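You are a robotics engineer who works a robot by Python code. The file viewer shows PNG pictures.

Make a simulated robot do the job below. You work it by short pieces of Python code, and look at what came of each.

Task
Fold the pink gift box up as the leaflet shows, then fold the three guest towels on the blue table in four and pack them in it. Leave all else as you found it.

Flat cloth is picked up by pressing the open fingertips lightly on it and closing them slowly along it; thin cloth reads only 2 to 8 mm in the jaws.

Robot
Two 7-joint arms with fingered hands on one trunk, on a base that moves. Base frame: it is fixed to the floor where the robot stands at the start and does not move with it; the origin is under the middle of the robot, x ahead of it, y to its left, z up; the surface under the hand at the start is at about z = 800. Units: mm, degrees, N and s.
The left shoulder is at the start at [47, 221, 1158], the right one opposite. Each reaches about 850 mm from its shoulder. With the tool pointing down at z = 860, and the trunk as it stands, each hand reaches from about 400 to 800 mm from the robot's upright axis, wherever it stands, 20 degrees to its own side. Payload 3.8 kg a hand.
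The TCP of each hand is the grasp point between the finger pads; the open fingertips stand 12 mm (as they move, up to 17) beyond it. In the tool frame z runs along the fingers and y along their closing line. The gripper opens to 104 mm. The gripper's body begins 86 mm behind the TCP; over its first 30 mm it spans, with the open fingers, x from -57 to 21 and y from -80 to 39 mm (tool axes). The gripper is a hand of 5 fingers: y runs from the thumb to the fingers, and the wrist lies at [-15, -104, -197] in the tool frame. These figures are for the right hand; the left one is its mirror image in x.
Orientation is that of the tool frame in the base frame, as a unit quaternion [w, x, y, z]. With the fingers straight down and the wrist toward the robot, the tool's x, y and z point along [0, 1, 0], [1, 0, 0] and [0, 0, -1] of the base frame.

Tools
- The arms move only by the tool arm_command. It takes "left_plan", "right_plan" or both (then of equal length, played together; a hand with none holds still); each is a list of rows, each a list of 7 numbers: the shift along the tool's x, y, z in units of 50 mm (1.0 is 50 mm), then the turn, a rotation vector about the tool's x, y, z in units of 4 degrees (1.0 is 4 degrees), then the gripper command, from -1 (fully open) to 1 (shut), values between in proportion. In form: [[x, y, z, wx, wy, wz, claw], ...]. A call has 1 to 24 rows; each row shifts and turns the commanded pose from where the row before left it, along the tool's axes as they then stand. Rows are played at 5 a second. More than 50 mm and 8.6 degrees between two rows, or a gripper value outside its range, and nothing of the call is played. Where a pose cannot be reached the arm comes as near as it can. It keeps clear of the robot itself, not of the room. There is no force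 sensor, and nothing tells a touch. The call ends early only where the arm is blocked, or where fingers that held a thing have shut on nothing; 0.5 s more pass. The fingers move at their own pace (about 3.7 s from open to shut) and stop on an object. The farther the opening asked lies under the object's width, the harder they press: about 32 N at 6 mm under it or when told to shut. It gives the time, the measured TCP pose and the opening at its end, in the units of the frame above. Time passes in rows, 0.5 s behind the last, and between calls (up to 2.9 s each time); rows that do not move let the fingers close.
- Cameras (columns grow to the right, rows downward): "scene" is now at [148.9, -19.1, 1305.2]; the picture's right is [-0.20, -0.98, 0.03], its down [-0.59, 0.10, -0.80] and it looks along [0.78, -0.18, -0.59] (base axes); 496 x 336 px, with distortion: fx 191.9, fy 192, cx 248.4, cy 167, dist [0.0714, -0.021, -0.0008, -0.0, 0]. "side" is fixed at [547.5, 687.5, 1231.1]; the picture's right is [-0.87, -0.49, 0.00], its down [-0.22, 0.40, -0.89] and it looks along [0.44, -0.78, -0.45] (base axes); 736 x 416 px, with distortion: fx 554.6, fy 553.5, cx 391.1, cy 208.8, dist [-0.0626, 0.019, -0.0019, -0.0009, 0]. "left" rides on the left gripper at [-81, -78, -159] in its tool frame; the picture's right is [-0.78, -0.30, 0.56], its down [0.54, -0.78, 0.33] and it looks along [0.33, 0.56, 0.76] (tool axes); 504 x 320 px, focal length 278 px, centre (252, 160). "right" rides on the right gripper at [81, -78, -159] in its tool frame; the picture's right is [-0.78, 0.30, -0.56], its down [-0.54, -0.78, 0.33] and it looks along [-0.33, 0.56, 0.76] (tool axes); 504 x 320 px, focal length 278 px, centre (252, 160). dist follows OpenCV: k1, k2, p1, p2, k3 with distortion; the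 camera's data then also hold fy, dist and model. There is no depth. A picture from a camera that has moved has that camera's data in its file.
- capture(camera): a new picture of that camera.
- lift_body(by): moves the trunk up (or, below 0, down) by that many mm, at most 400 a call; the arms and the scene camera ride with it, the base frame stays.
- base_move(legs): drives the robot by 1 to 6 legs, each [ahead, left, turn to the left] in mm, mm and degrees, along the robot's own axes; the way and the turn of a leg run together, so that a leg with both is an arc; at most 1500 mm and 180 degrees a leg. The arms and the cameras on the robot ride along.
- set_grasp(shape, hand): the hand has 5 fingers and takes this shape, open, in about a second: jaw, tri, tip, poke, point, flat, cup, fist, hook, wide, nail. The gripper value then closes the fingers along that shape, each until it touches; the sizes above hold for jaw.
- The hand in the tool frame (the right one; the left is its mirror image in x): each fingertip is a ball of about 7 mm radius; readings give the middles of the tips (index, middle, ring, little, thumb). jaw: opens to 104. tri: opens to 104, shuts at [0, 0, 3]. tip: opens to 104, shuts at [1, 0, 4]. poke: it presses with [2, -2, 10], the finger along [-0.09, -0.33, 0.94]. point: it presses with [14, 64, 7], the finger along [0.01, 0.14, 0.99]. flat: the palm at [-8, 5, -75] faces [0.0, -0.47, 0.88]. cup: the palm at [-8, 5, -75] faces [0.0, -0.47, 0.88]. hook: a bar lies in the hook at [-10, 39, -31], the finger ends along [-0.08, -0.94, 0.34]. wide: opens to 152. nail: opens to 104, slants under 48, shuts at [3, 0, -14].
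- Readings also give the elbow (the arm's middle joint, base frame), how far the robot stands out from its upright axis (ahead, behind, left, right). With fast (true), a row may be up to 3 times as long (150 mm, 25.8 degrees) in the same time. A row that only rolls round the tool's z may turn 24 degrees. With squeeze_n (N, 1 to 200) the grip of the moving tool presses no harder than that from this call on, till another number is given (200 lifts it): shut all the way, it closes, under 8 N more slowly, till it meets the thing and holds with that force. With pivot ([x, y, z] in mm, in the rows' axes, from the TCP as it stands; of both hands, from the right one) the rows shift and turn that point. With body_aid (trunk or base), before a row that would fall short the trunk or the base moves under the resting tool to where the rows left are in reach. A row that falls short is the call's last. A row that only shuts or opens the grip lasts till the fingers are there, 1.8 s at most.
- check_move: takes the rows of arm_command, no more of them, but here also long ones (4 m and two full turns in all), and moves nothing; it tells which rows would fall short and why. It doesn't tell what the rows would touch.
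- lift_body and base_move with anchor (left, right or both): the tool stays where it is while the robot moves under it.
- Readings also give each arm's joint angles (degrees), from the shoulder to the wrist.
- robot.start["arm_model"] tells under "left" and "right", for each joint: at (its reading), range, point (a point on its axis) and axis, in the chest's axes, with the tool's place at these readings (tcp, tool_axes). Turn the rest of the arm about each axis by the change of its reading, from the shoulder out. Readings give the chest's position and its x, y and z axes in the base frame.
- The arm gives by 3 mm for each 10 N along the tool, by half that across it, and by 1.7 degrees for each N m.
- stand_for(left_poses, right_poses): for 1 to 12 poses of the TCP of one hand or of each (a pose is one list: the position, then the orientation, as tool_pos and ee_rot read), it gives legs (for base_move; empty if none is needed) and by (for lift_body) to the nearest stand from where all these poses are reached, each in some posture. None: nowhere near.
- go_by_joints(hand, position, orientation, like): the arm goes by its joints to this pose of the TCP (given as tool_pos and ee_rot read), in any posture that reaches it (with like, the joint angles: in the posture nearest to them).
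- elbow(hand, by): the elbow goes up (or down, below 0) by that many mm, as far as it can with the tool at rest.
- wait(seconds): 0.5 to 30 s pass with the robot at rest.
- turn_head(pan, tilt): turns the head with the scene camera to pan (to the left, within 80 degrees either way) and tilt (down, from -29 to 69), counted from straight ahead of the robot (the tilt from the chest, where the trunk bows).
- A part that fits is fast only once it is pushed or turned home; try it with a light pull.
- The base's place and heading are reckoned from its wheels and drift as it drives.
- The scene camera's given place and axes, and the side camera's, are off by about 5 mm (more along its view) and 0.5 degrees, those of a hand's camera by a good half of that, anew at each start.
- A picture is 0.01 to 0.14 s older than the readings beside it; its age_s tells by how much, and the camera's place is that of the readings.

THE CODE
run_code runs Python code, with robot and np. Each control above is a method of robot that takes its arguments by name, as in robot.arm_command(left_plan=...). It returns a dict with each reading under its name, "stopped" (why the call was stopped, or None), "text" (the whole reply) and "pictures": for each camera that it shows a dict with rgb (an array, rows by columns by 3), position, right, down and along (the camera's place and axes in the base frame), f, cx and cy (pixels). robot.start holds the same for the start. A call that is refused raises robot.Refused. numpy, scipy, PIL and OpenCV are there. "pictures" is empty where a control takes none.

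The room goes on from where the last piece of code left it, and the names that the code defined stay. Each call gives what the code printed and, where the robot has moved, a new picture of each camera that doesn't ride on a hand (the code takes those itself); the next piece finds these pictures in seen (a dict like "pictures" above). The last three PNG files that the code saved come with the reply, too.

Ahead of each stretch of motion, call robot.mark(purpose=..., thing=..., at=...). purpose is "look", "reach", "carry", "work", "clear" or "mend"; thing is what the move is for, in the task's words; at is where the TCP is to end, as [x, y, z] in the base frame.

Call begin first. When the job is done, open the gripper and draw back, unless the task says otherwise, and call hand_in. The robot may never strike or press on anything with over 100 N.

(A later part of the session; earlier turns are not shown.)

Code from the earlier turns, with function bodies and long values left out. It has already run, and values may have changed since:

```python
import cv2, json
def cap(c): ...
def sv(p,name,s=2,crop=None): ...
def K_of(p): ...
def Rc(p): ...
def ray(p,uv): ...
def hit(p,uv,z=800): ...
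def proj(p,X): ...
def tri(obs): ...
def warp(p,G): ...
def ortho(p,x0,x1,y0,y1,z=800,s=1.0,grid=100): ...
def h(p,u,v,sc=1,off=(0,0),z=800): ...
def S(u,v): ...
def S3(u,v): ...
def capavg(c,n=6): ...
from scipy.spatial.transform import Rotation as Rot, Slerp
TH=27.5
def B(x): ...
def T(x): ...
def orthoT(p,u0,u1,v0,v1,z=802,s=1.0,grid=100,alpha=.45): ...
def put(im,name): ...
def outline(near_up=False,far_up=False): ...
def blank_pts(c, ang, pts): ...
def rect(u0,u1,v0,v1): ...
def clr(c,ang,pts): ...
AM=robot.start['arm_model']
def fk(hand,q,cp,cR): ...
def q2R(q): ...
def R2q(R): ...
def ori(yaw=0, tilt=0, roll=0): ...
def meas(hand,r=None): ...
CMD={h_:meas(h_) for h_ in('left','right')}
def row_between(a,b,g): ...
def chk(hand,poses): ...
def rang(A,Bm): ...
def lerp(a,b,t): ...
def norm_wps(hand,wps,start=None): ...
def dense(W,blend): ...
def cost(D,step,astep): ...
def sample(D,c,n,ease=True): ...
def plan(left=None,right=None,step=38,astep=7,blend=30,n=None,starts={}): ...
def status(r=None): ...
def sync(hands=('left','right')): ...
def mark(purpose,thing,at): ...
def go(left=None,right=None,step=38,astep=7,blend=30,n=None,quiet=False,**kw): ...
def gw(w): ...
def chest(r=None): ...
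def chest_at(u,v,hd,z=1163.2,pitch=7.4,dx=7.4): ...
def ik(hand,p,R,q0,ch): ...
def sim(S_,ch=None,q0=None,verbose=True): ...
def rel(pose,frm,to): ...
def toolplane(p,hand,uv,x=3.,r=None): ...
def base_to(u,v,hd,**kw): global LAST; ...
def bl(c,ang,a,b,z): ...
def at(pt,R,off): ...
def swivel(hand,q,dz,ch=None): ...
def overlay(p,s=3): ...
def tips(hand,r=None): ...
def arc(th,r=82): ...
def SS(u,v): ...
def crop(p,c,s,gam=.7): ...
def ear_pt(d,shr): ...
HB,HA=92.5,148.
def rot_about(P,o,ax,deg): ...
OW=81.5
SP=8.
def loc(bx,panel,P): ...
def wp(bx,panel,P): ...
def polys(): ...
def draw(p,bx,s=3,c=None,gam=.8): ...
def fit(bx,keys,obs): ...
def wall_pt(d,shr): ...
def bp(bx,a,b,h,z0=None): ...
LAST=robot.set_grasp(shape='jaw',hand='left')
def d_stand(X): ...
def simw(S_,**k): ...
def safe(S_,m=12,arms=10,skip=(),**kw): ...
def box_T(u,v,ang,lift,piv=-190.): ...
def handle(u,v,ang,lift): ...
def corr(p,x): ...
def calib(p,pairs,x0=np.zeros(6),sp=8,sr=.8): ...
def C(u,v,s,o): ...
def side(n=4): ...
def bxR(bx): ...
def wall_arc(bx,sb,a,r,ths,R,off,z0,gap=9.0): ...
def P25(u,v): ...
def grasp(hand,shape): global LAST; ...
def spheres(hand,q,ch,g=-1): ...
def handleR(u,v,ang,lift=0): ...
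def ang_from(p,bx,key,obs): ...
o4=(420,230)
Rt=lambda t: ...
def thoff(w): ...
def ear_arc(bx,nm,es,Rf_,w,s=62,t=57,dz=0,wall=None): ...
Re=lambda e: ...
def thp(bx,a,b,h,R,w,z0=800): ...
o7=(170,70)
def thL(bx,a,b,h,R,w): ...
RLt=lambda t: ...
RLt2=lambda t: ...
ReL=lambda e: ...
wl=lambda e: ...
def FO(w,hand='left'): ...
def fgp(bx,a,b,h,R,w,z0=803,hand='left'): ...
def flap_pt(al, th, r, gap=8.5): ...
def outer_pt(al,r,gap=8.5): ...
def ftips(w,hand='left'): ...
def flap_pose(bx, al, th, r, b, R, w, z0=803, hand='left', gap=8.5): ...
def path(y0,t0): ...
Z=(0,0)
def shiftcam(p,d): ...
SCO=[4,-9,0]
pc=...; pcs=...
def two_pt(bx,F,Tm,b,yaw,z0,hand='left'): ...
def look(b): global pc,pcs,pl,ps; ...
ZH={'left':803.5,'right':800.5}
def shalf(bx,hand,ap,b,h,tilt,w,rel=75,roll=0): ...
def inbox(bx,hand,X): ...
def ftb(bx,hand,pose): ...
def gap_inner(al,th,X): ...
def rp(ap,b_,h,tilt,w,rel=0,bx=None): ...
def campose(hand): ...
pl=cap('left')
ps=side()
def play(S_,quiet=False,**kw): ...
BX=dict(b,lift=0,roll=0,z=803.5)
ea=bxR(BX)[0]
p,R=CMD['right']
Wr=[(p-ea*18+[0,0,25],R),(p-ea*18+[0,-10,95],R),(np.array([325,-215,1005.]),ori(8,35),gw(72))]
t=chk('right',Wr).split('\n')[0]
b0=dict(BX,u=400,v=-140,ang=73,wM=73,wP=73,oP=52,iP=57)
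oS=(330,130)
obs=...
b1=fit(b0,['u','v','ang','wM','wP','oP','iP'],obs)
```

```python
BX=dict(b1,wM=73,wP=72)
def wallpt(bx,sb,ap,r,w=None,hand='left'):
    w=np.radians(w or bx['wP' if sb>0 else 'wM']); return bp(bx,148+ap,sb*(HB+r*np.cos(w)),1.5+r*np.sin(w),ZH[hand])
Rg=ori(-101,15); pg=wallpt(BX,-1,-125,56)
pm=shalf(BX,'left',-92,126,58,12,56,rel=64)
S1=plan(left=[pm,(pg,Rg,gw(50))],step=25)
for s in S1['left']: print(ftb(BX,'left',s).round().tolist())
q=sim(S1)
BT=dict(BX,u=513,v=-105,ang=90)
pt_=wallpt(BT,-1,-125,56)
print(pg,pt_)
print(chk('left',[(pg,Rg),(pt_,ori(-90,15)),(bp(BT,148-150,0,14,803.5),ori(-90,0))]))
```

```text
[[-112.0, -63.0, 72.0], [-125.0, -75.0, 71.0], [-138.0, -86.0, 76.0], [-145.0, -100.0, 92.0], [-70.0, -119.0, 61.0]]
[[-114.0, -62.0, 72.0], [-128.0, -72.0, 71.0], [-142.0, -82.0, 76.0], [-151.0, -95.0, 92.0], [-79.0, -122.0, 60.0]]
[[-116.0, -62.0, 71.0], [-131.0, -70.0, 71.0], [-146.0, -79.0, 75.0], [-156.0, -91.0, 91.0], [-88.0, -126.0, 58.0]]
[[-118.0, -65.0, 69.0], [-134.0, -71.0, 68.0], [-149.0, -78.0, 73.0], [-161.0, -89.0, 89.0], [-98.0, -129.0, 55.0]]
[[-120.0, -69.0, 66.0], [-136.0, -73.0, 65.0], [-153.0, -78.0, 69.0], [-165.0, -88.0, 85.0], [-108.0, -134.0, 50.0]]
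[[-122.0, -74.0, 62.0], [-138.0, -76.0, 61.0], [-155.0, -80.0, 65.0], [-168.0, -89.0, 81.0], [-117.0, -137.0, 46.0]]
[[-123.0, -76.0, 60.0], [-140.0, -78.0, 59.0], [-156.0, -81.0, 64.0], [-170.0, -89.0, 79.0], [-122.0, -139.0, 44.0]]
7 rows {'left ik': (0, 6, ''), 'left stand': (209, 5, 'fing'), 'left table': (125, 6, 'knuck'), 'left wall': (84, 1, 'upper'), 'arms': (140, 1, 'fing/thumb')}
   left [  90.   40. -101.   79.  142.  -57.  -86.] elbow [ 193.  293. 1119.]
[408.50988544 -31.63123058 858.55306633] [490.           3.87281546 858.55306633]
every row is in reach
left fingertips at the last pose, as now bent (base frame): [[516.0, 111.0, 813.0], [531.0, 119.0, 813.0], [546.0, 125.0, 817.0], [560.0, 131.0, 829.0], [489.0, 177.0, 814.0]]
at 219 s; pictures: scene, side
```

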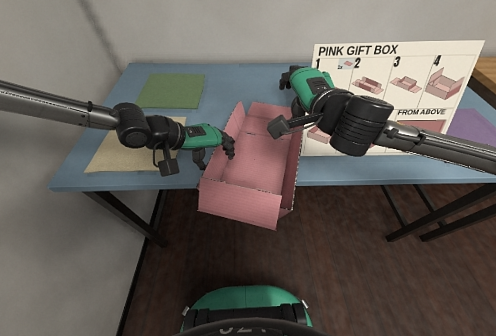

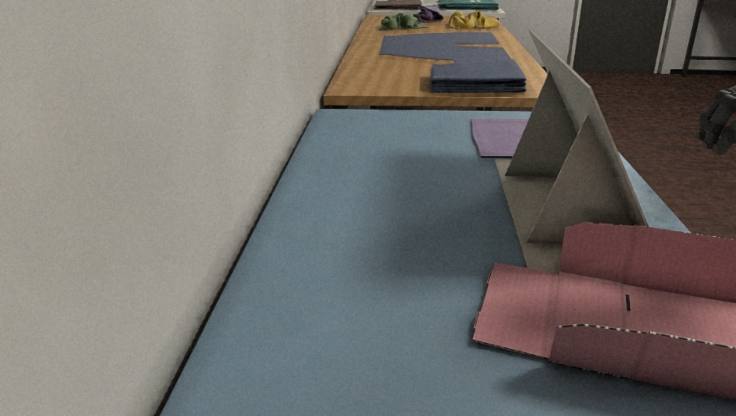

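```python
def shut(hand,n,w=0,**kw):
    return play({hand:[(CMD[hand][0],CMD[hand][1],gw(w))]},squeeze_n=n,**kw)
mark('reach','pink gift box',pg)
S1=plan(left=[pm,(pg,Rg,gw(36))],step=25)
play(S1,quiet=True,squeeze_n=18)
shut('left',18)
print(inbox(BX,'left',tips('left')).round(1))
look(BX)
```

```text
NOTE ["left joints allow a turn about the tool's z of: [110.0, -50.0]"]
NOTE ["left joints allow a turn about the tool's z of: [110.0, -50.0]"]
left tcp [408.6 -31.6 857.8] err [ 0.1  0.  -0.8] 0.3 w 0.0 elb [ 190.  294. 1111.] q [87, 41, -97, 79, 139, -58, -85]
right tcp [ 435.3 -214.3 1004.9] err [ 0.5  0.1 -0.4] 0.0 w 71.4 elb [ 104. -557. 1082.] q [67, 60, -69, 134, 8, -66, 75]
[[-119.4 -103.7   50.8]
 [-135.9 -105.2   53. ]
 [-153.4 -106.7   55.9]
 [-167.4 -113.9   67.1]
 [-124.6 -116.8   48.1]]
[[-119. -104.   51.]
 [-136. -105.   53.]
 [-153. -107.   56.]
 [-167. -114.   67.]
 [-125. -117.   48.]]
at 223 s; pictures: scene, side, a.png, c.png
```

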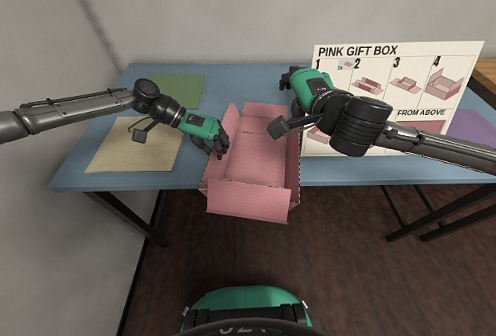

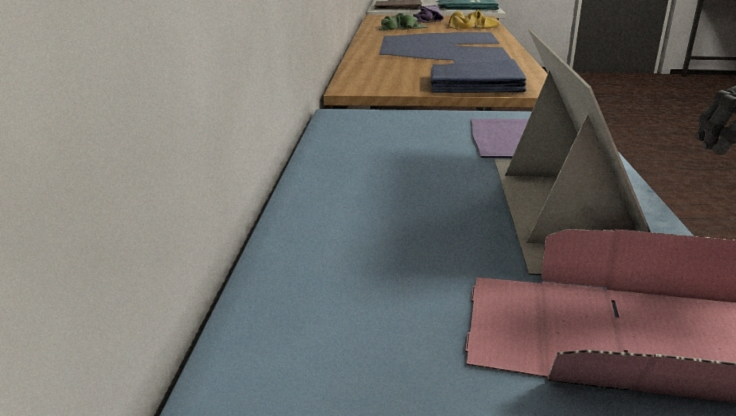

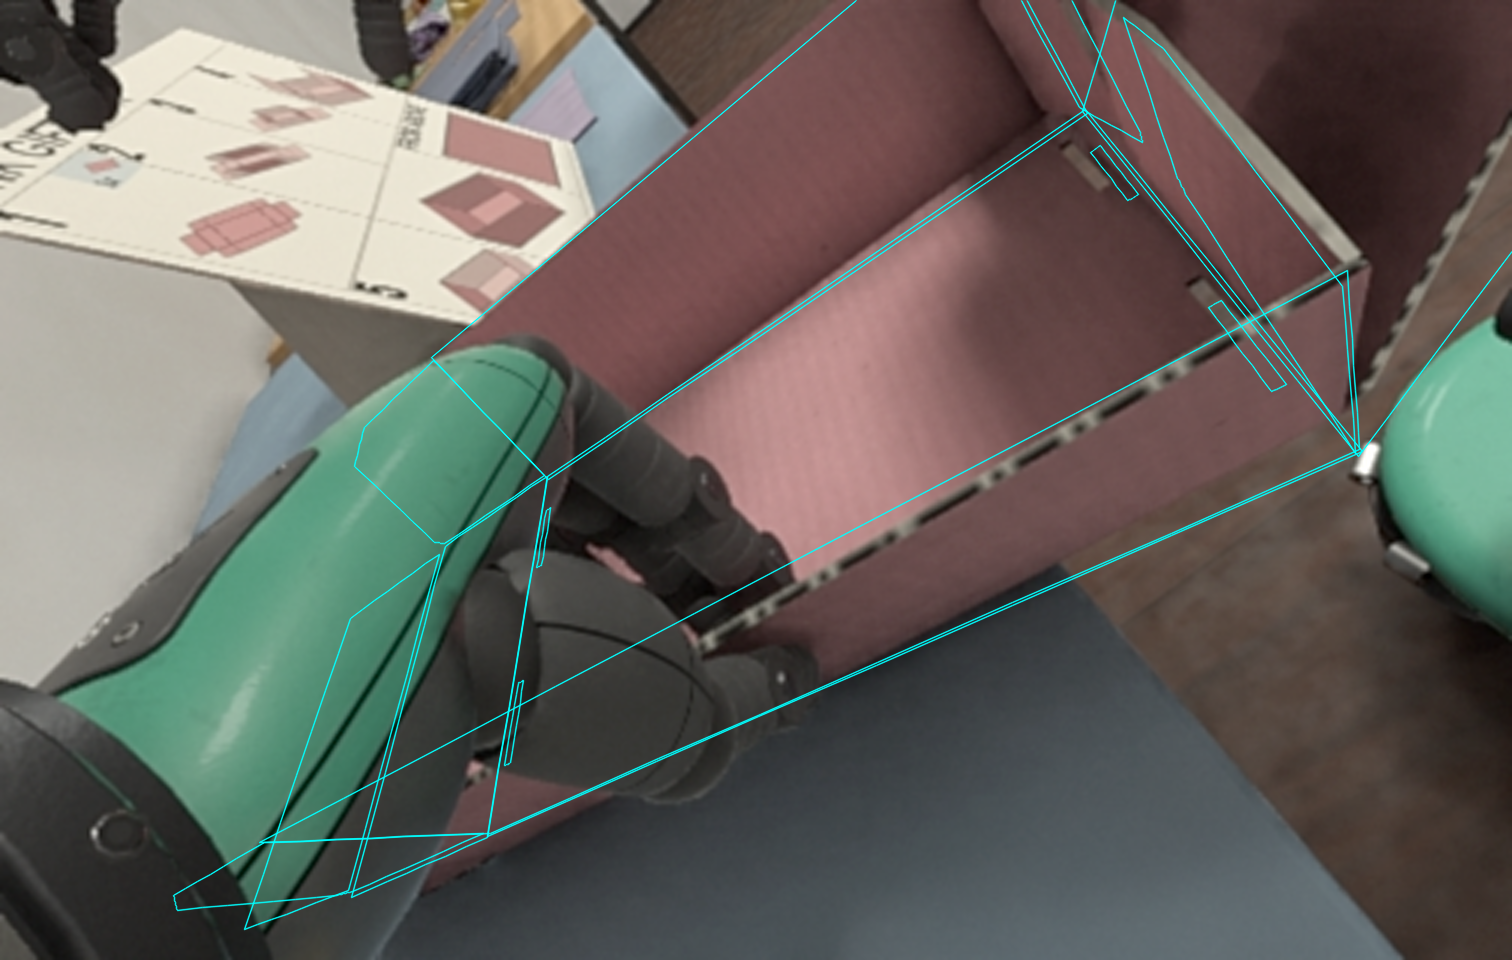

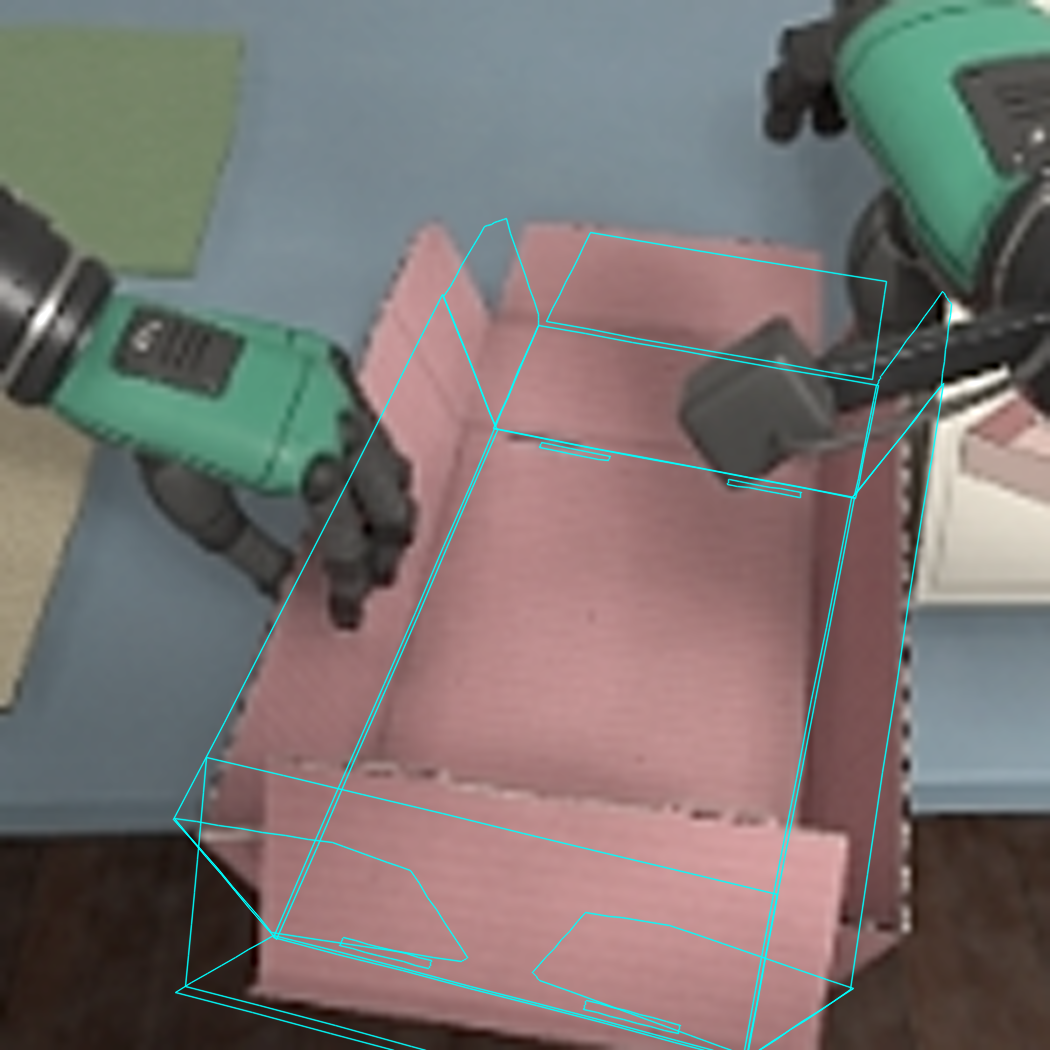

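```python
pt_=np.array([490,2,858.6])
mark('carry','pink gift box',pt_)
safe(plan(left=[(pt_,ori(-91,15))],step=18))
BX=dict(BX,u=513,v=-107,ang=90)
look(BX); put(draw(ps,BX,3,(330,130,736,416)),'b.png')
```

```text
{}
NOTE ["left joints allow a turn about the tool's z of: [30.0, -50.0]"]
left tcp [490.2   2.  858.3] err [ 0.2 -0.  -0.3] 0.1 w 0.0 elb [ 207.  264. 1101.] q [85, 34, -93, 58, 140, -62, -86]
right tcp [ 435.2 -214.3 1005. ] err [ 0.4  0.1 -0.3] 0.0 w 71.4 elb [ 104. -557. 1082.] q [67, 60, -69, 134, 8, -66, 75]
[[-120. -104.   52.]
 [-136. -104.   52.]
 [-152. -106.   56.]
 [-169. -110.   66.]
 [-125. -115.   50.]]
at 225 s; pictures: scene, side, a.png, c.png, b.png
```

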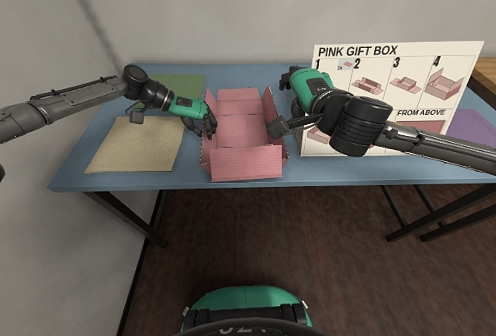

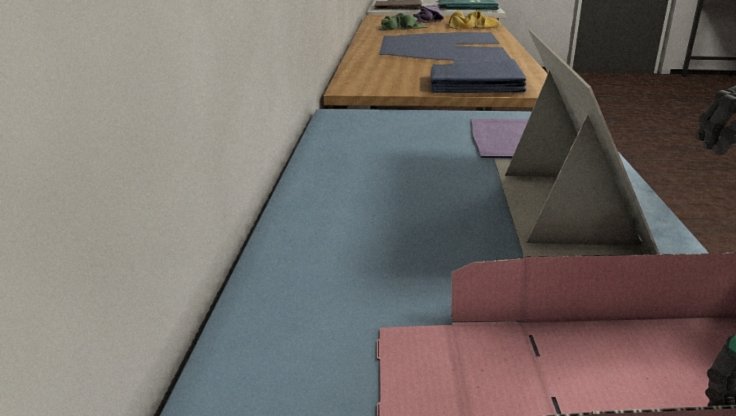

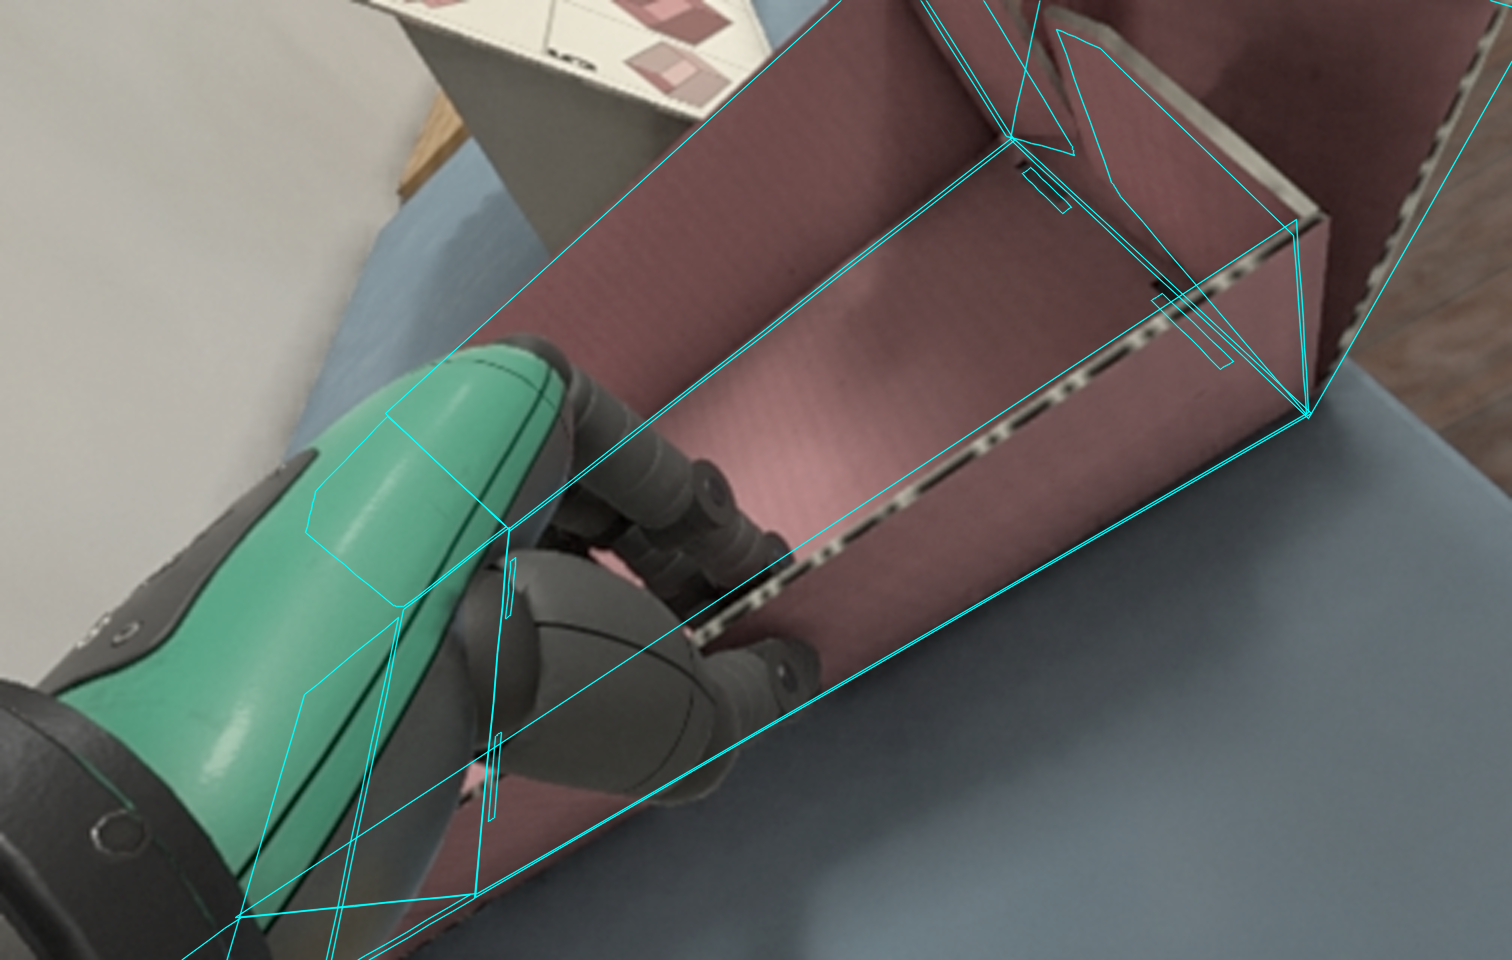

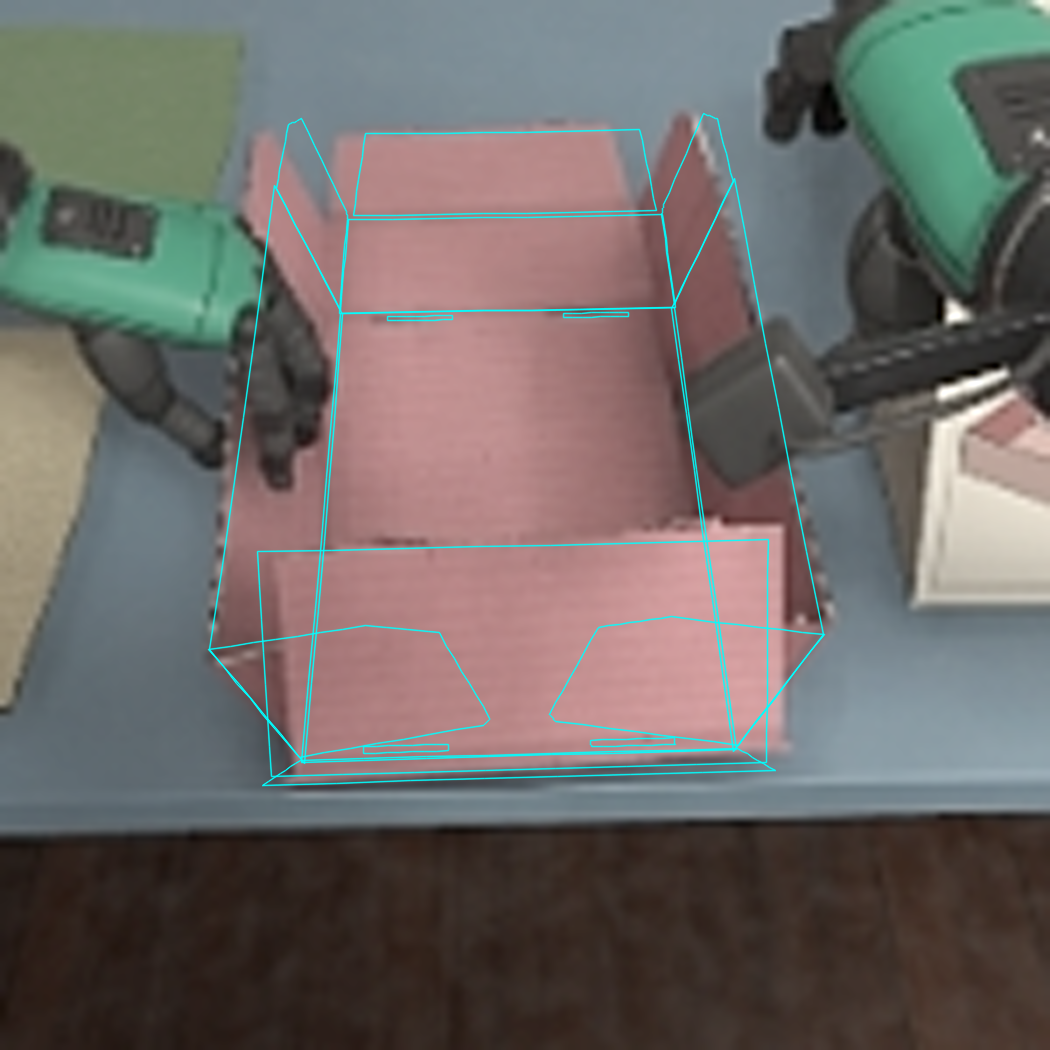

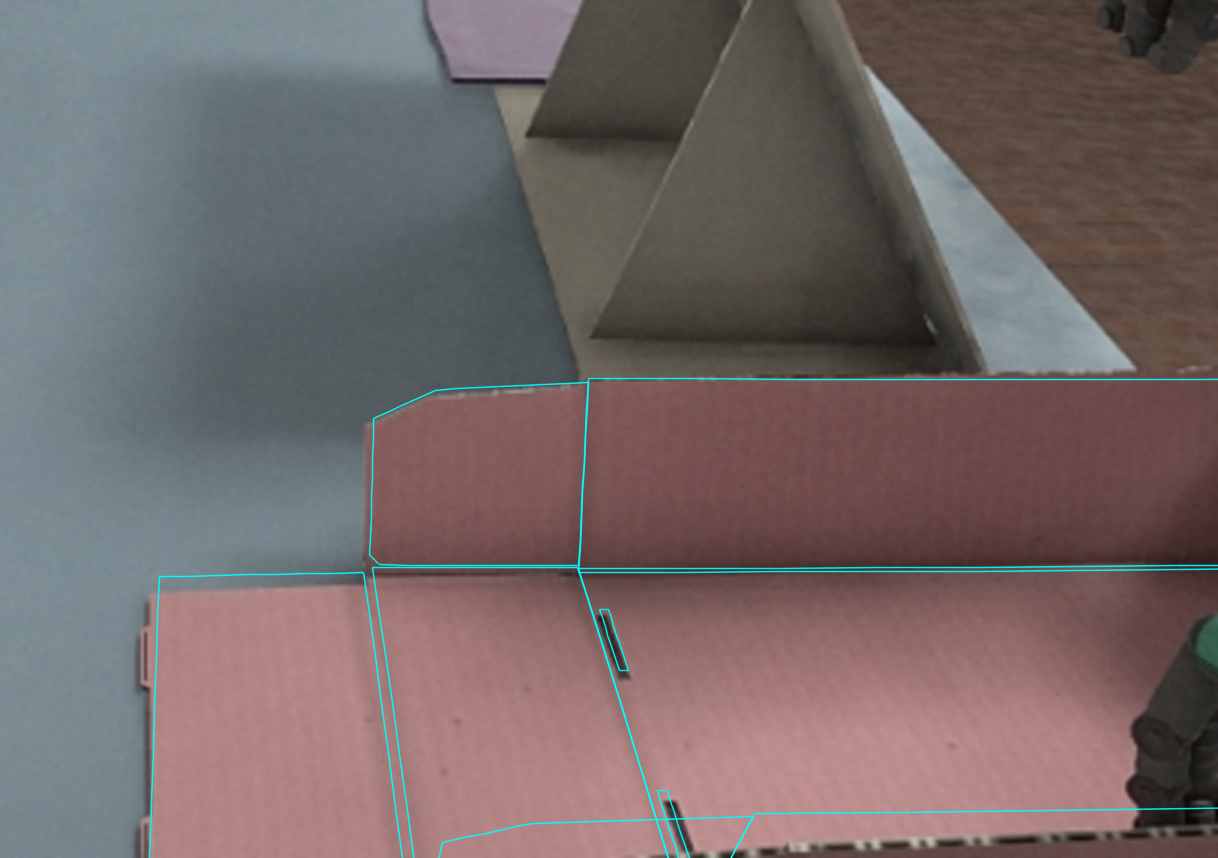

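```python
obs=[(pl,'wM',(148,-175),C(1328,215,3,Z)),(pl,'b',(142.7,66.5),C(1022,162,3,Z)),(pl,'b',(142.7,-30.5),C(1157,283,3,Z)),
(pcs,'wP',(146,175),C(832,612,7,o7)),(pcs,'wM',(146,-175),C(215,660,7,o7)),(pcs,'iP',(321,-86),C(275,558,7,o7)),(pcs,'iP',(321,86),C(783,525,7,o7)),(pcs,'b',(-317,-86),C(337,135,7,o7)),(pcs,'b',(-317,86),C(612,122,7,o7)),
(pcs,'oP',(233,93),C(790,750,7,o7)),(pcs,'oP',(233,-93),C(292,785,7,o7)),
(ps,'b',(-138,66.5),C(603,614,3,oS)),(ps,'b',(-138,30.5),C(624,678,3,oS)),(ps,'b',(-317,86),C(150,595,3,oS))]
BX=fit(BX,['u','v','ang','wM','wP','oP','iP'],obs)
def roll_pose(bx,al,th,r,w,ro=None,b=12,tilt=None,hand='right',gapT=8.5):
    F=flap_pt(al,th,r); d=w+14.6
    if tilt is None:
        n=np.array([np.sin(np.radians(al)),-np.cos(np.radians(al))])
        from scipy.optimize import brentq
        f=lambda t:(F+d*np.array([np.cos(np.radians(t)),-np.sin(np.radians(t))])-[0,1.5])@n-gapT
        tilt=brentq(f,max(-20,90-al),85)
    Tm=F+d*np.array([np.cos(np.radians(tilt)),-np.sin(np.radians(tilt))])
    return F,Tm,tilt
for al,th,r in((51,70,58),(62,82,58),(72,82,58),(78,85,58),(79,100,58),(82,118,58),(86,128,58),(88,140,58)):
    for w in(70,64):
        try: F,Tm,t=roll_pose(BX,al,th,r,w); print(al,th,w,F.round(),Tm.round(),round(t),end=' | ')
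        except Exception as e: print(al,th,w,'-',flap_pt(al,th,r).round(),end=' | ')
    print()
```

```text
{'u': 513.7, 'v': -107.9, 'ang': 92.4, 'wM': 67.4, 'wP': 73.8, 'oP': 52.1, 'iP': 65.9} res px [0.1 4.5 3.7 0.7 1.  0.7 1.  1.3 1.6 1.2 0.7 2.4 3.3 2.7]
51 70 70 [ 29. 127.] [45. 44.] 79 | 51 70 64 [ 29. 127.] [51. 52.] 74 | 
62 82 70 [ -5. 122.] [34. 47.] 62 | 62 82 64 [ -5. 122.] [40. 58.] 55 | 
72 82 70 [-26. 119.] [26. 53.] 52 | 72 82 64 [-26. 119.] [29. 64.] 45 | 
78 85 70 [-40. 113.] [20. 53.] 45 | 78 85 64 [-40. 113.] [22. 65.] 38 | 
79 100 70 [-47.  97.] [16. 42.] 41 | 79 100 64 [-47.  97.] [19. 55.] 32 | 
82 118 70 [-52.  75.] [11. 19.] 41 | 82 118 64 [-52.  75.] [13. 31.] 34 | 
86 128 70 [-54.  61.] [9. 5.] 42 | 86 128 64 [-54.  61.] [ 9. 15.] 36 | 
88 140 70 [-50.  49.] [  8. -13.] 47 | 88 140 64 [-50.  49.] [ 8. -5.] 42 |
at 225 s; pictures: none, as the robot has not moved
```

```python
def rpose(bx,F,tilt,w,b=12,hand='right'):
    R=ori(bx['ang']-90,tilt); p,_=at(bp(bx,148+F[0],b,F[1],ZH[hand]),R,FO(w,hand)); return (p,R,gw(w))
def roll_list(bx,w=66,r=62):
    L=[rpose(bx,flap_pt(53,70,r),48,w),rpose(bx,flap_pt(62,84,r),47,w)]
    for al,th in((71,86),(77,92),(79,102),(82,117)):
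        F,Tm,t=roll_pose(bx,al,th,r,w); print(al,th,F.round(),Tm.round(),round(t)); L.append(rpose(bx,F,t,w))
    return L
RL=roll_list(BX)
Rpre=rpose(BX,flap_pt(52,66,62,28),46,66)
Rvia=(Rpre[0]+[5,-25,95],ori(4,40),gw(66))
Rp_=ori(BX['ang']-180,1); Lpress=bp(BX,148-165,0,14,803.5)
p0=CMD['left'][0]
Lw=[(p0+[0,0,0.5],CMD['left'][1],-1),(p0+[4,6,48],ori(-90,10),-1),(Lpress+[0,0,100],Rp_,-1),(Lpress+[0,0,20],Rp_,-1)]
S2=plan(left=Lw,right=[Rvia,Rpre],n=17,blend=40)
for s in S2['left']: print(ftb(BX,'left',s)[[1,4]].round().tolist())
q=sim(S2)
print(Rpre[0],chk('right',[Rvia,Rpre]+RL))
print(chk('left',[w[:2] for w in Lw]))
```

```text
71 86 [-30. 118.] [31. 66.] 40
77 92 [-45. 108.] [24. 66.] 31
79 102 [-52.  95.] [20. 57.] 28
82 117 [-56.  75.] [13. 34.] 31
[[-139.0, -99.0, 54.0], [-129.0, -120.0, 50.0]]
[[-139.0, -94.0, 55.0], [-130.0, -126.0, 48.0]]
[[-139.0, -89.0, 57.0], [-130.0, -131.0, 47.0]]
[[-138.0, -83.0, 58.0], [-130.0, -136.0, 46.0]]
[[-138.0, -78.0, 60.0], [-131.0, -141.0, 44.0]]
[[-138.0, -73.0, 61.0], [-131.0, -147.0, 43.0]]
[[-137.0, -68.0, 64.0], [-131.0, -152.0, 43.0]]
[[-137.0, -63.0, 67.0], [-132.0, -157.0, 43.0]]
[[-138.0, -58.0, 72.0], [-133.0, -163.0, 47.0]]
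[[-139.0, -54.0, 86.0], [-134.0, -170.0, 61.0]]
[[-146.0, -41.0, 107.0], [-139.0, -158.0, 89.0]]
[[-155.0, -11.0, 110.0], [-147.0, -129.0, 98.0]]
[[-164.0, 20.0, 110.0], [-155.0, -99.0, 103.0]]
[[-173.0, 49.0, 102.0], [-162.0, -70.0, 99.0]]
[[-176.0, 59.0, 72.0], [-165.0, -59.0, 71.0]]
[[-176.0, 59.0, 45.0], [-165.0, -59.0, 44.0]]
[[-176.0, 59.0, 31.0], [-165.0, -59.0, 30.0]]
17 rows {'left ik': (0, 16, ''), 'left stand': (111, 14, 'fing'), 'left table': (103, 16, 'knuck'), 'left wall': (147, 9, 'upper'), 'right ik': (-69, 9, ''), 'right stand': (93, 0, 'fing'), 'right table': (193, 16, 'knuck'), 'right wall': (489, 16, 'cam'), 'arms': (134, 16, 'cam/fing')}
   left [  88.    5. -100.   32.  132.  -61.  -74.] elbow [ 244.  122. 1106.]
   right [  56.   36. -102.  138.  -43. -102.   89.] elbow [ 139. -465.  986.]
[ 288.5041753  -118.33937949  916.0804937 ] right hand would fall short: row 1, 2 (row 1: joint 4 at its end (1 is at the shoulder); short by 96.0 mm and 4.0 degrees; another posture of the arm reaches the last pose; with body_aid the robot looks for a place from which the rows are in reach)
right fingertips at the last pose, as now bent (base frame): [[425.0, 102.0, 877.0], [434.0, 87.0, 877.0], [440.0, 71.0, 881.0], [441.0, 55.0, 890.0], [363.0, 59.0, 834.0]]
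every row is in reach
left fingertips at the last pose, as now bent (base frame): [[519.0, 145.0, 833.0], [532.0, 152.0, 834.0], [545.0, 161.0, 837.0], [558.0, 171.0, 849.0], [517.0, 157.0, 835.0]]
at 225 s; pictures: scene, side
```

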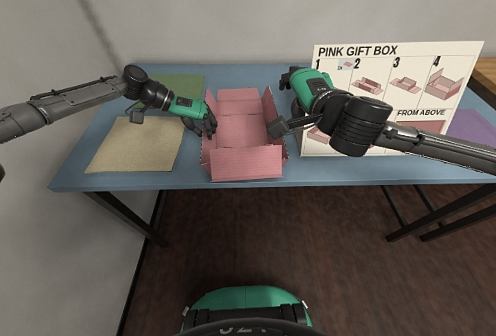

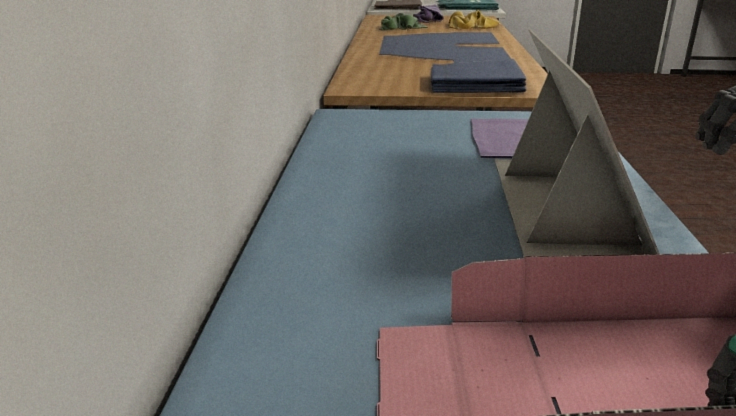

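```python
print(AM['right']['range'],AM['left']['range'])
ch0=chest(); print(ch0[0],ch0[1].round(2)); x,y,a=LAST['robot x, y, heading']; base0=T([x,y,0]); print(base0,a-TH)
def chest_at(u,v,hd,dz=0):
    x,y,a=LAST['robot x, y, heading']; b0_=T([x,y,0]); cp,cR=chest(); Rz=Rot.from_euler('z',hd-(a-TH),degrees=True).as_matrix()
    return np.array([u,v,0])+Rz@(cp-b0_)+[0,0,dz],Rz@cR
def wdist(hand,pose,ch):
    sh=ch[1]@np.array(AM[hand]['point'][1])+ch[0]; w=pose[0]+pose[1]@np.array([-15 if hand=='right' else 15,-104,-197]); return np.linalg.norm(w-sh)
Rfin=[two_pt(BX,(-36,30),(8.5,30),12,BX['ang']-90,800.5,'right'),two_pt(BX,(-16.5,23),(8.5,23),12,BX['ang']-90,800.5,'right')]
Rvia=(Rpre[0]+[15,-25,70],ori(4,38),gw(66))
for u,v,hd,dz in((-90,-95,0,0),(-110,-120,-20,0),(-120,-150,-20,0),(-130,-120,-25,0),(-110,-150,-20,60),(-100,-200,-15,0),(-120,-95,-25,40),(-90,-95,-25,60)):
    ch=chest_at(u,v,hd,dz); print(u,v,hd,dz,round(wdist('left',(Lpress,Rp_),ch)),[round(wdist('right',P,ch)) for P in [Rvia,Rpre]+RL+Rfin])
    q=LAST['right_joint angles']; 
    for P in [Rvia,Rpre,RL[2],RL[-1],Rfin[-1]]:
        q,e=ik('right',P[0],P[1],q,ch); print('    ',q.round().astype(int),round(e),fk('right',q,*ch)[2][3].round(),end='')
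    q,e=ik('left',Lpress,Rp_,LAST['left_joint angles'],ch); print('\n   L',q.round(),round(e))
```

```text
[[-66.0, 170.0], [-23.0, 147.0], [-147.0, 147.0], [2.0, 144.0], [-164.0, 164.0], [-115.0, 115.0], [-172.0, 172.0]] [[-66.0, 170.0], [-23.0, 147.0], [-147.0, 147.0], [2.0, 144.0], [-164.0, 164.0], [-115.0, 115.0], [-172.0, 172.0]]
[ -85.18672337  -94.77353091 1163.3       ] [[ 0.99  0.    0.13]
 [-0.    1.   -0.  ]
 [-0.13  0.    0.99]]
[-90.32899501 -94.68961221   0.        ] 0.10000000000000142
-90 -95 0 0 616 [222, 279, 302, 323, 324, 329, 338, 353, 392, 386]
     [  59   43  -83  143  -18 -100   79] 54 [ 139. -496. 1018.]     [  53   36  -99  138  -44 -101   87] 0 [ 129. -467.  978.]     [ 58  37 -92 129 -28 -90  90] 0 [ 147. -468.  998.]     [ 59  36 -88 122 -15 -84  89] 0 [ 152. -463.  999.]     [ 62  32 -78 115  24 -85  75] 0 [ 170. -449. 1012.]
   L [  86.    3. -100.   28.  133.  -61.  -77.] 0
-110 -120 -20 0 557 [310, 348, 373, 398, 406, 417, 427, 438, 487, 480]
     [ 65  19 -85 132 -12 -87  74] 0 [  58. -491. 1007.]     [ 58  16 -99 123 -35 -86  85] 0 [  42. -470.  971.]     [ 61  12 -93 110 -23 -76  84] 0 [  63. -455.  984.]     [ 61   9 -90 102 -12 -72  81] 0 [  71. -442.  986.]     [ 65   3 -81  90  25 -78  63] 0 [  96. -415. 1006.]
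   L [  89.   46. -102.   64.  130.  -50.  -68.] 0
-120 -150 -20 0 564 [335, 372, 396, 421, 429, 440, 450, 461, 509, 502]
     [ 66  13 -86 126 -12 -89  74] 0 [  66. -492. 1007.]     [  59   10 -100  118  -33  -88   86] 0 [  51. -471.  974.]     [ 62   6 -94 104 -22 -77  85] 0 [  68. -456.  986.]     [ 62   3 -91  96 -11 -72  81] 0 [  74. -443.  988.]     [ 65  -4 -81  84  24 -78  62] 0 [  94. -414. 1008.]
   L [  88.   48. -101.   61.  131.  -53.  -72.] 0
-130 -120 -25 0 559 [341, 372, 398, 425, 434, 447, 457, 468, 520, 513]
     [ 66  14 -85 125  -9 -81  73] 0 [  23. -486. 1011.]     [ 59  12 -98 118 -33 -80  84] 0 [   5. -464.  972.]     [ 62   6 -92 103 -22 -70  83] 0 [  30. -443.  986.]     [ 62   3 -90  94 -10 -66  79] 0 [  40. -427.  990.]     [ 67  -5 -83  80  28 -73  58] 0 [  67. -396. 1017.]
   L [  88.   51. -101.   63.  131.  -51.  -70.] 0
-110 -150 -20 60 573 [348, 399, 424, 447, 451, 457, 466, 480, 519, 514]
     [ 58  15 -91 123 -22 -84  77] 0 [  49. -495. 1035.]     [  51   11 -103  111  -43  -83   90] 0 [  31. -468. 1003.]     [ 55   6 -96  99 -31 -73  89] 0 [  54. -450. 1017.]     [ 55   3 -93  90 -20 -67  85] 0 [  63. -435. 1020.]     [ 59  -3 -84  80  18 -72  64] 0 [  87. -410. 1041.]
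   L [  81.   45. -100.   57.  133.  -49.  -78.] 0
-100 -200 -15 0 559 [343, 386, 407, 428, 434, 442, 451, 462, 504, 498]
     [ 65   6 -89 125 -15 -98  76] 0 [ 124. -492. 1002.]     [  60    2 -103  115  -33  -98   87] 0 [ 110. -470.  975.]     [ 63   1 -97 103 -22 -86  88] 0 [ 122. -466.  990.]     [ 62   0 -93  95 -12 -80  85] 0 [ 123. -458.  989.]     [ 63  -5 -81  85  20 -83  68] 0 [ 132. -434. 1000.]
   L [  88.   48. -101.   63.  131.  -55.  -75.] 0
-120 -95 -25 40 565 [333, 374, 401, 428, 434, 443, 454, 467, 513, 507]
     [ 61  21 -87 127 -15 -76  75] 0 [  -0. -482. 1032.]     [ 52  18 -98 117 -41 -74  87] 0 [ -21. -457.  992.]     [ 56  11 -93 103 -28 -66  85] 0 [  12. -434. 1005.]     [ 58   7 -91  94 -16 -62  81] 0 [  26. -417. 1010.]     [ 64   0 -85  82  25 -69  59] 0 [  61. -391. 1040.]
   L [  84.   47. -102.   61.  132.  -46.  -71.] 0
-90 -95 -25 60 544 [317, 368, 394, 419, 422, 429, 439, 454, 494, 488]
     [ 57  24 -91 130 -21 -77  76] 0 [  10. -486. 1037.]     [  48   20 -101  119  -46  -76   88] 0 [ -11. -459. 1001.]     [ 52  14 -95 106 -33 -67  87] 0 [  23. -438. 1012.]     [ 54  10 -93  98 -21 -63  82] 0 [  38. -424. 1016.]     [ 60   3 -86  88  21 -70  61] 0 [  74. -401. 1042.]
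   L [  83.   51. -104.   69.  130.  -41.  -68.] 0
at 225 s; pictures: none, as the robot has not moved
```

```python
status()
mark('reach','pink gift box',Rpre[0])
base_to(-120,-150,-20,anchor='both')
pl=cap('left'); put(draw(pl,BX,3),'a.png')
```

```text
left tcp [490.2   2.  858.3] err [ 0.2 -0.  -0.3] 0.1 w 0.0 elb [ 207.  264. 1101.] q [85, 34, -93, 58, 140, -62, -86]
right tcp [ 435.2 -214.3 1005. ] err [ 0.4  0.1 -0.3] 0.0 w 71.4 elb [ 104. -557. 1082.] q [67, 60, -69, 134, 8, -66, 75]
leg [-19.8 -59.9] -20.1
base [-121.7 -147.8    0. ] -19.8 None [600.0, 360.0, 570.0, 350.0]
left tcp [487.7   8.7 858.1] err [0. 0. 0.] 0.0 w 0.0 elb [ 201.  248. 1116.] q [79, 69, -88, 71, 144, -64, -91]
right tcp [ 434.7 -208.5 1005. ] err [0. 0. 0.] 0.0 w 71.4 elb [  72. -531. 1053.] q [75, 20, -76, 108, 9, -61, 66]
at 228 s; pictures: scene, side, a.png
```

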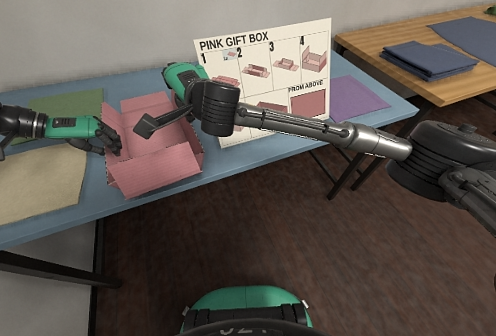

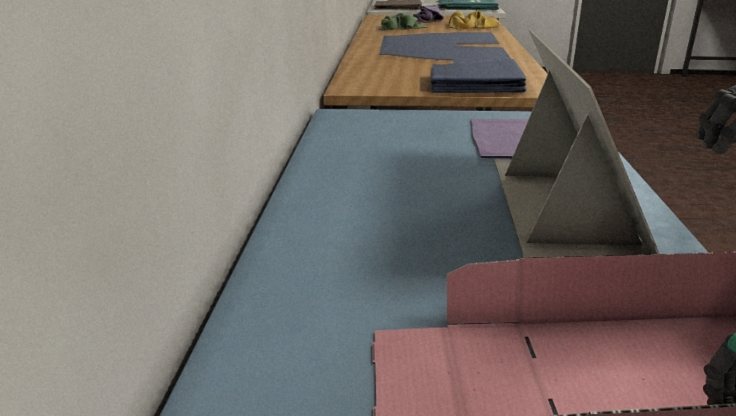

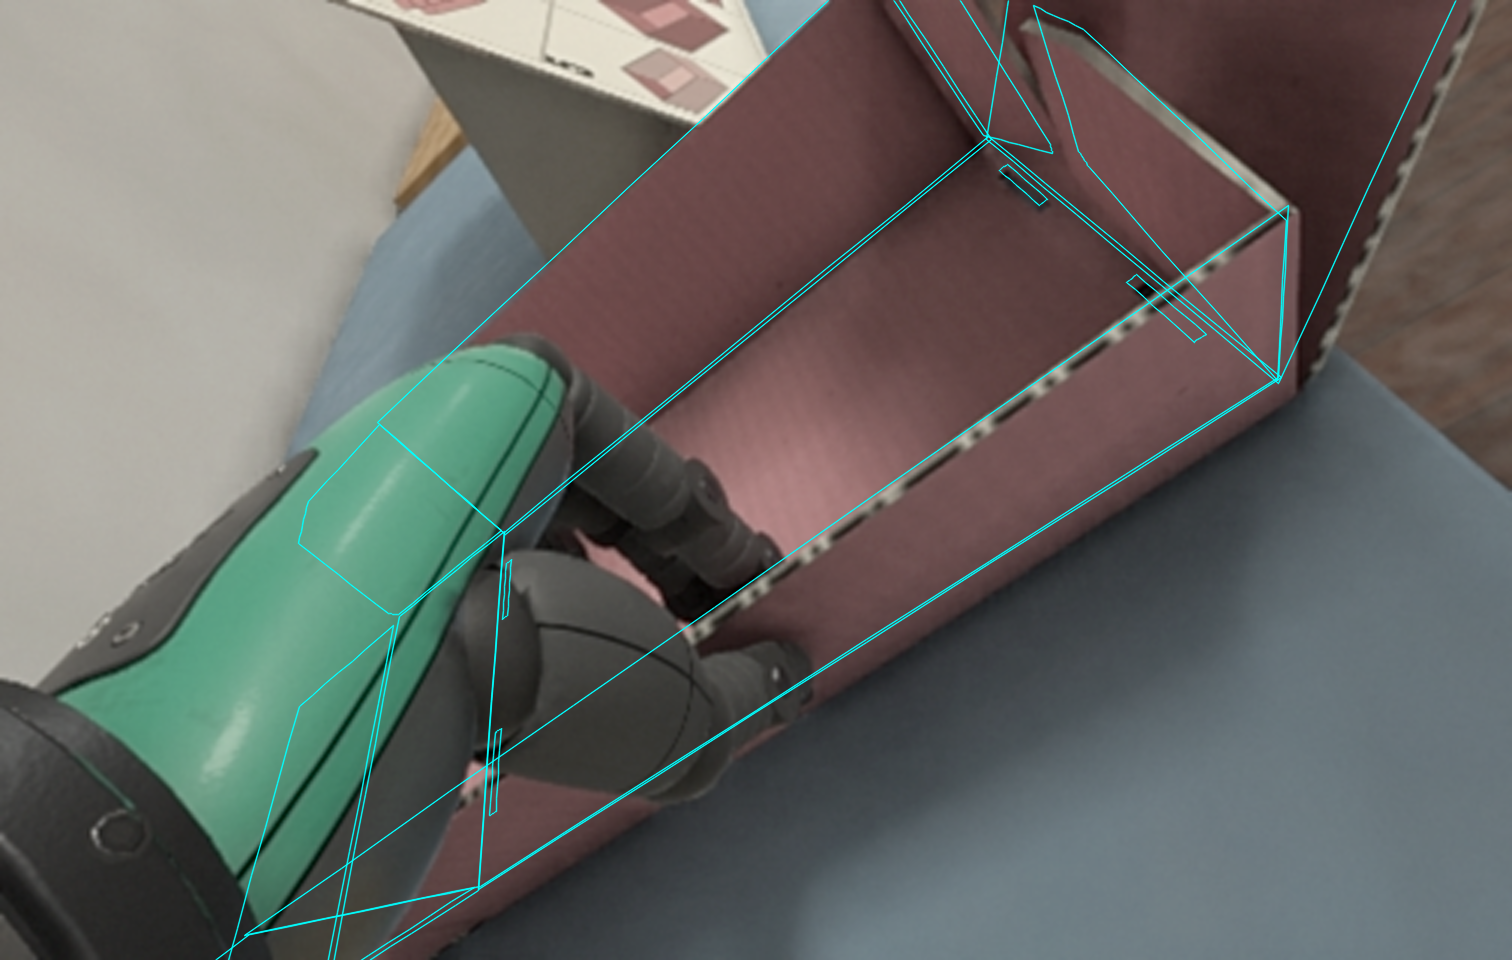

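```python
ps=side(); pc=capavg('scene',4); pcs=shiftcam(pc,SCO)
obs=[(pl,'wM',(148,-175),C(1297,210,3,Z)),(pl,'b',(142.7,66.5),C(1003,172,3,Z)),(pl,'b',(142.7,30.5),C(1042,205,3,Z)),(pl,'b',(142.7,-30.5),C(1139,287,3,Z)),(pl,'b',(148,-94,-3),C(1297,396,3,Z))]
b1=fit(BX,['u','v','ang','wM'],obs)
put(draw(pl,b1,3),'a.png'); put(draw(pcs,b1,7,(80,70,230,220)),'c.png'); put(draw(ps,b1,3,(330,130,736,416)),'b.png')
```

```text
{'u': 514.3, 'v': -103.4, 'ang': 92.7, 'wM': 68.2} res px [0.2 0.3 1.4 1.4 0.3]
at 228 s; pictures: a.png, c.png, b.png
```

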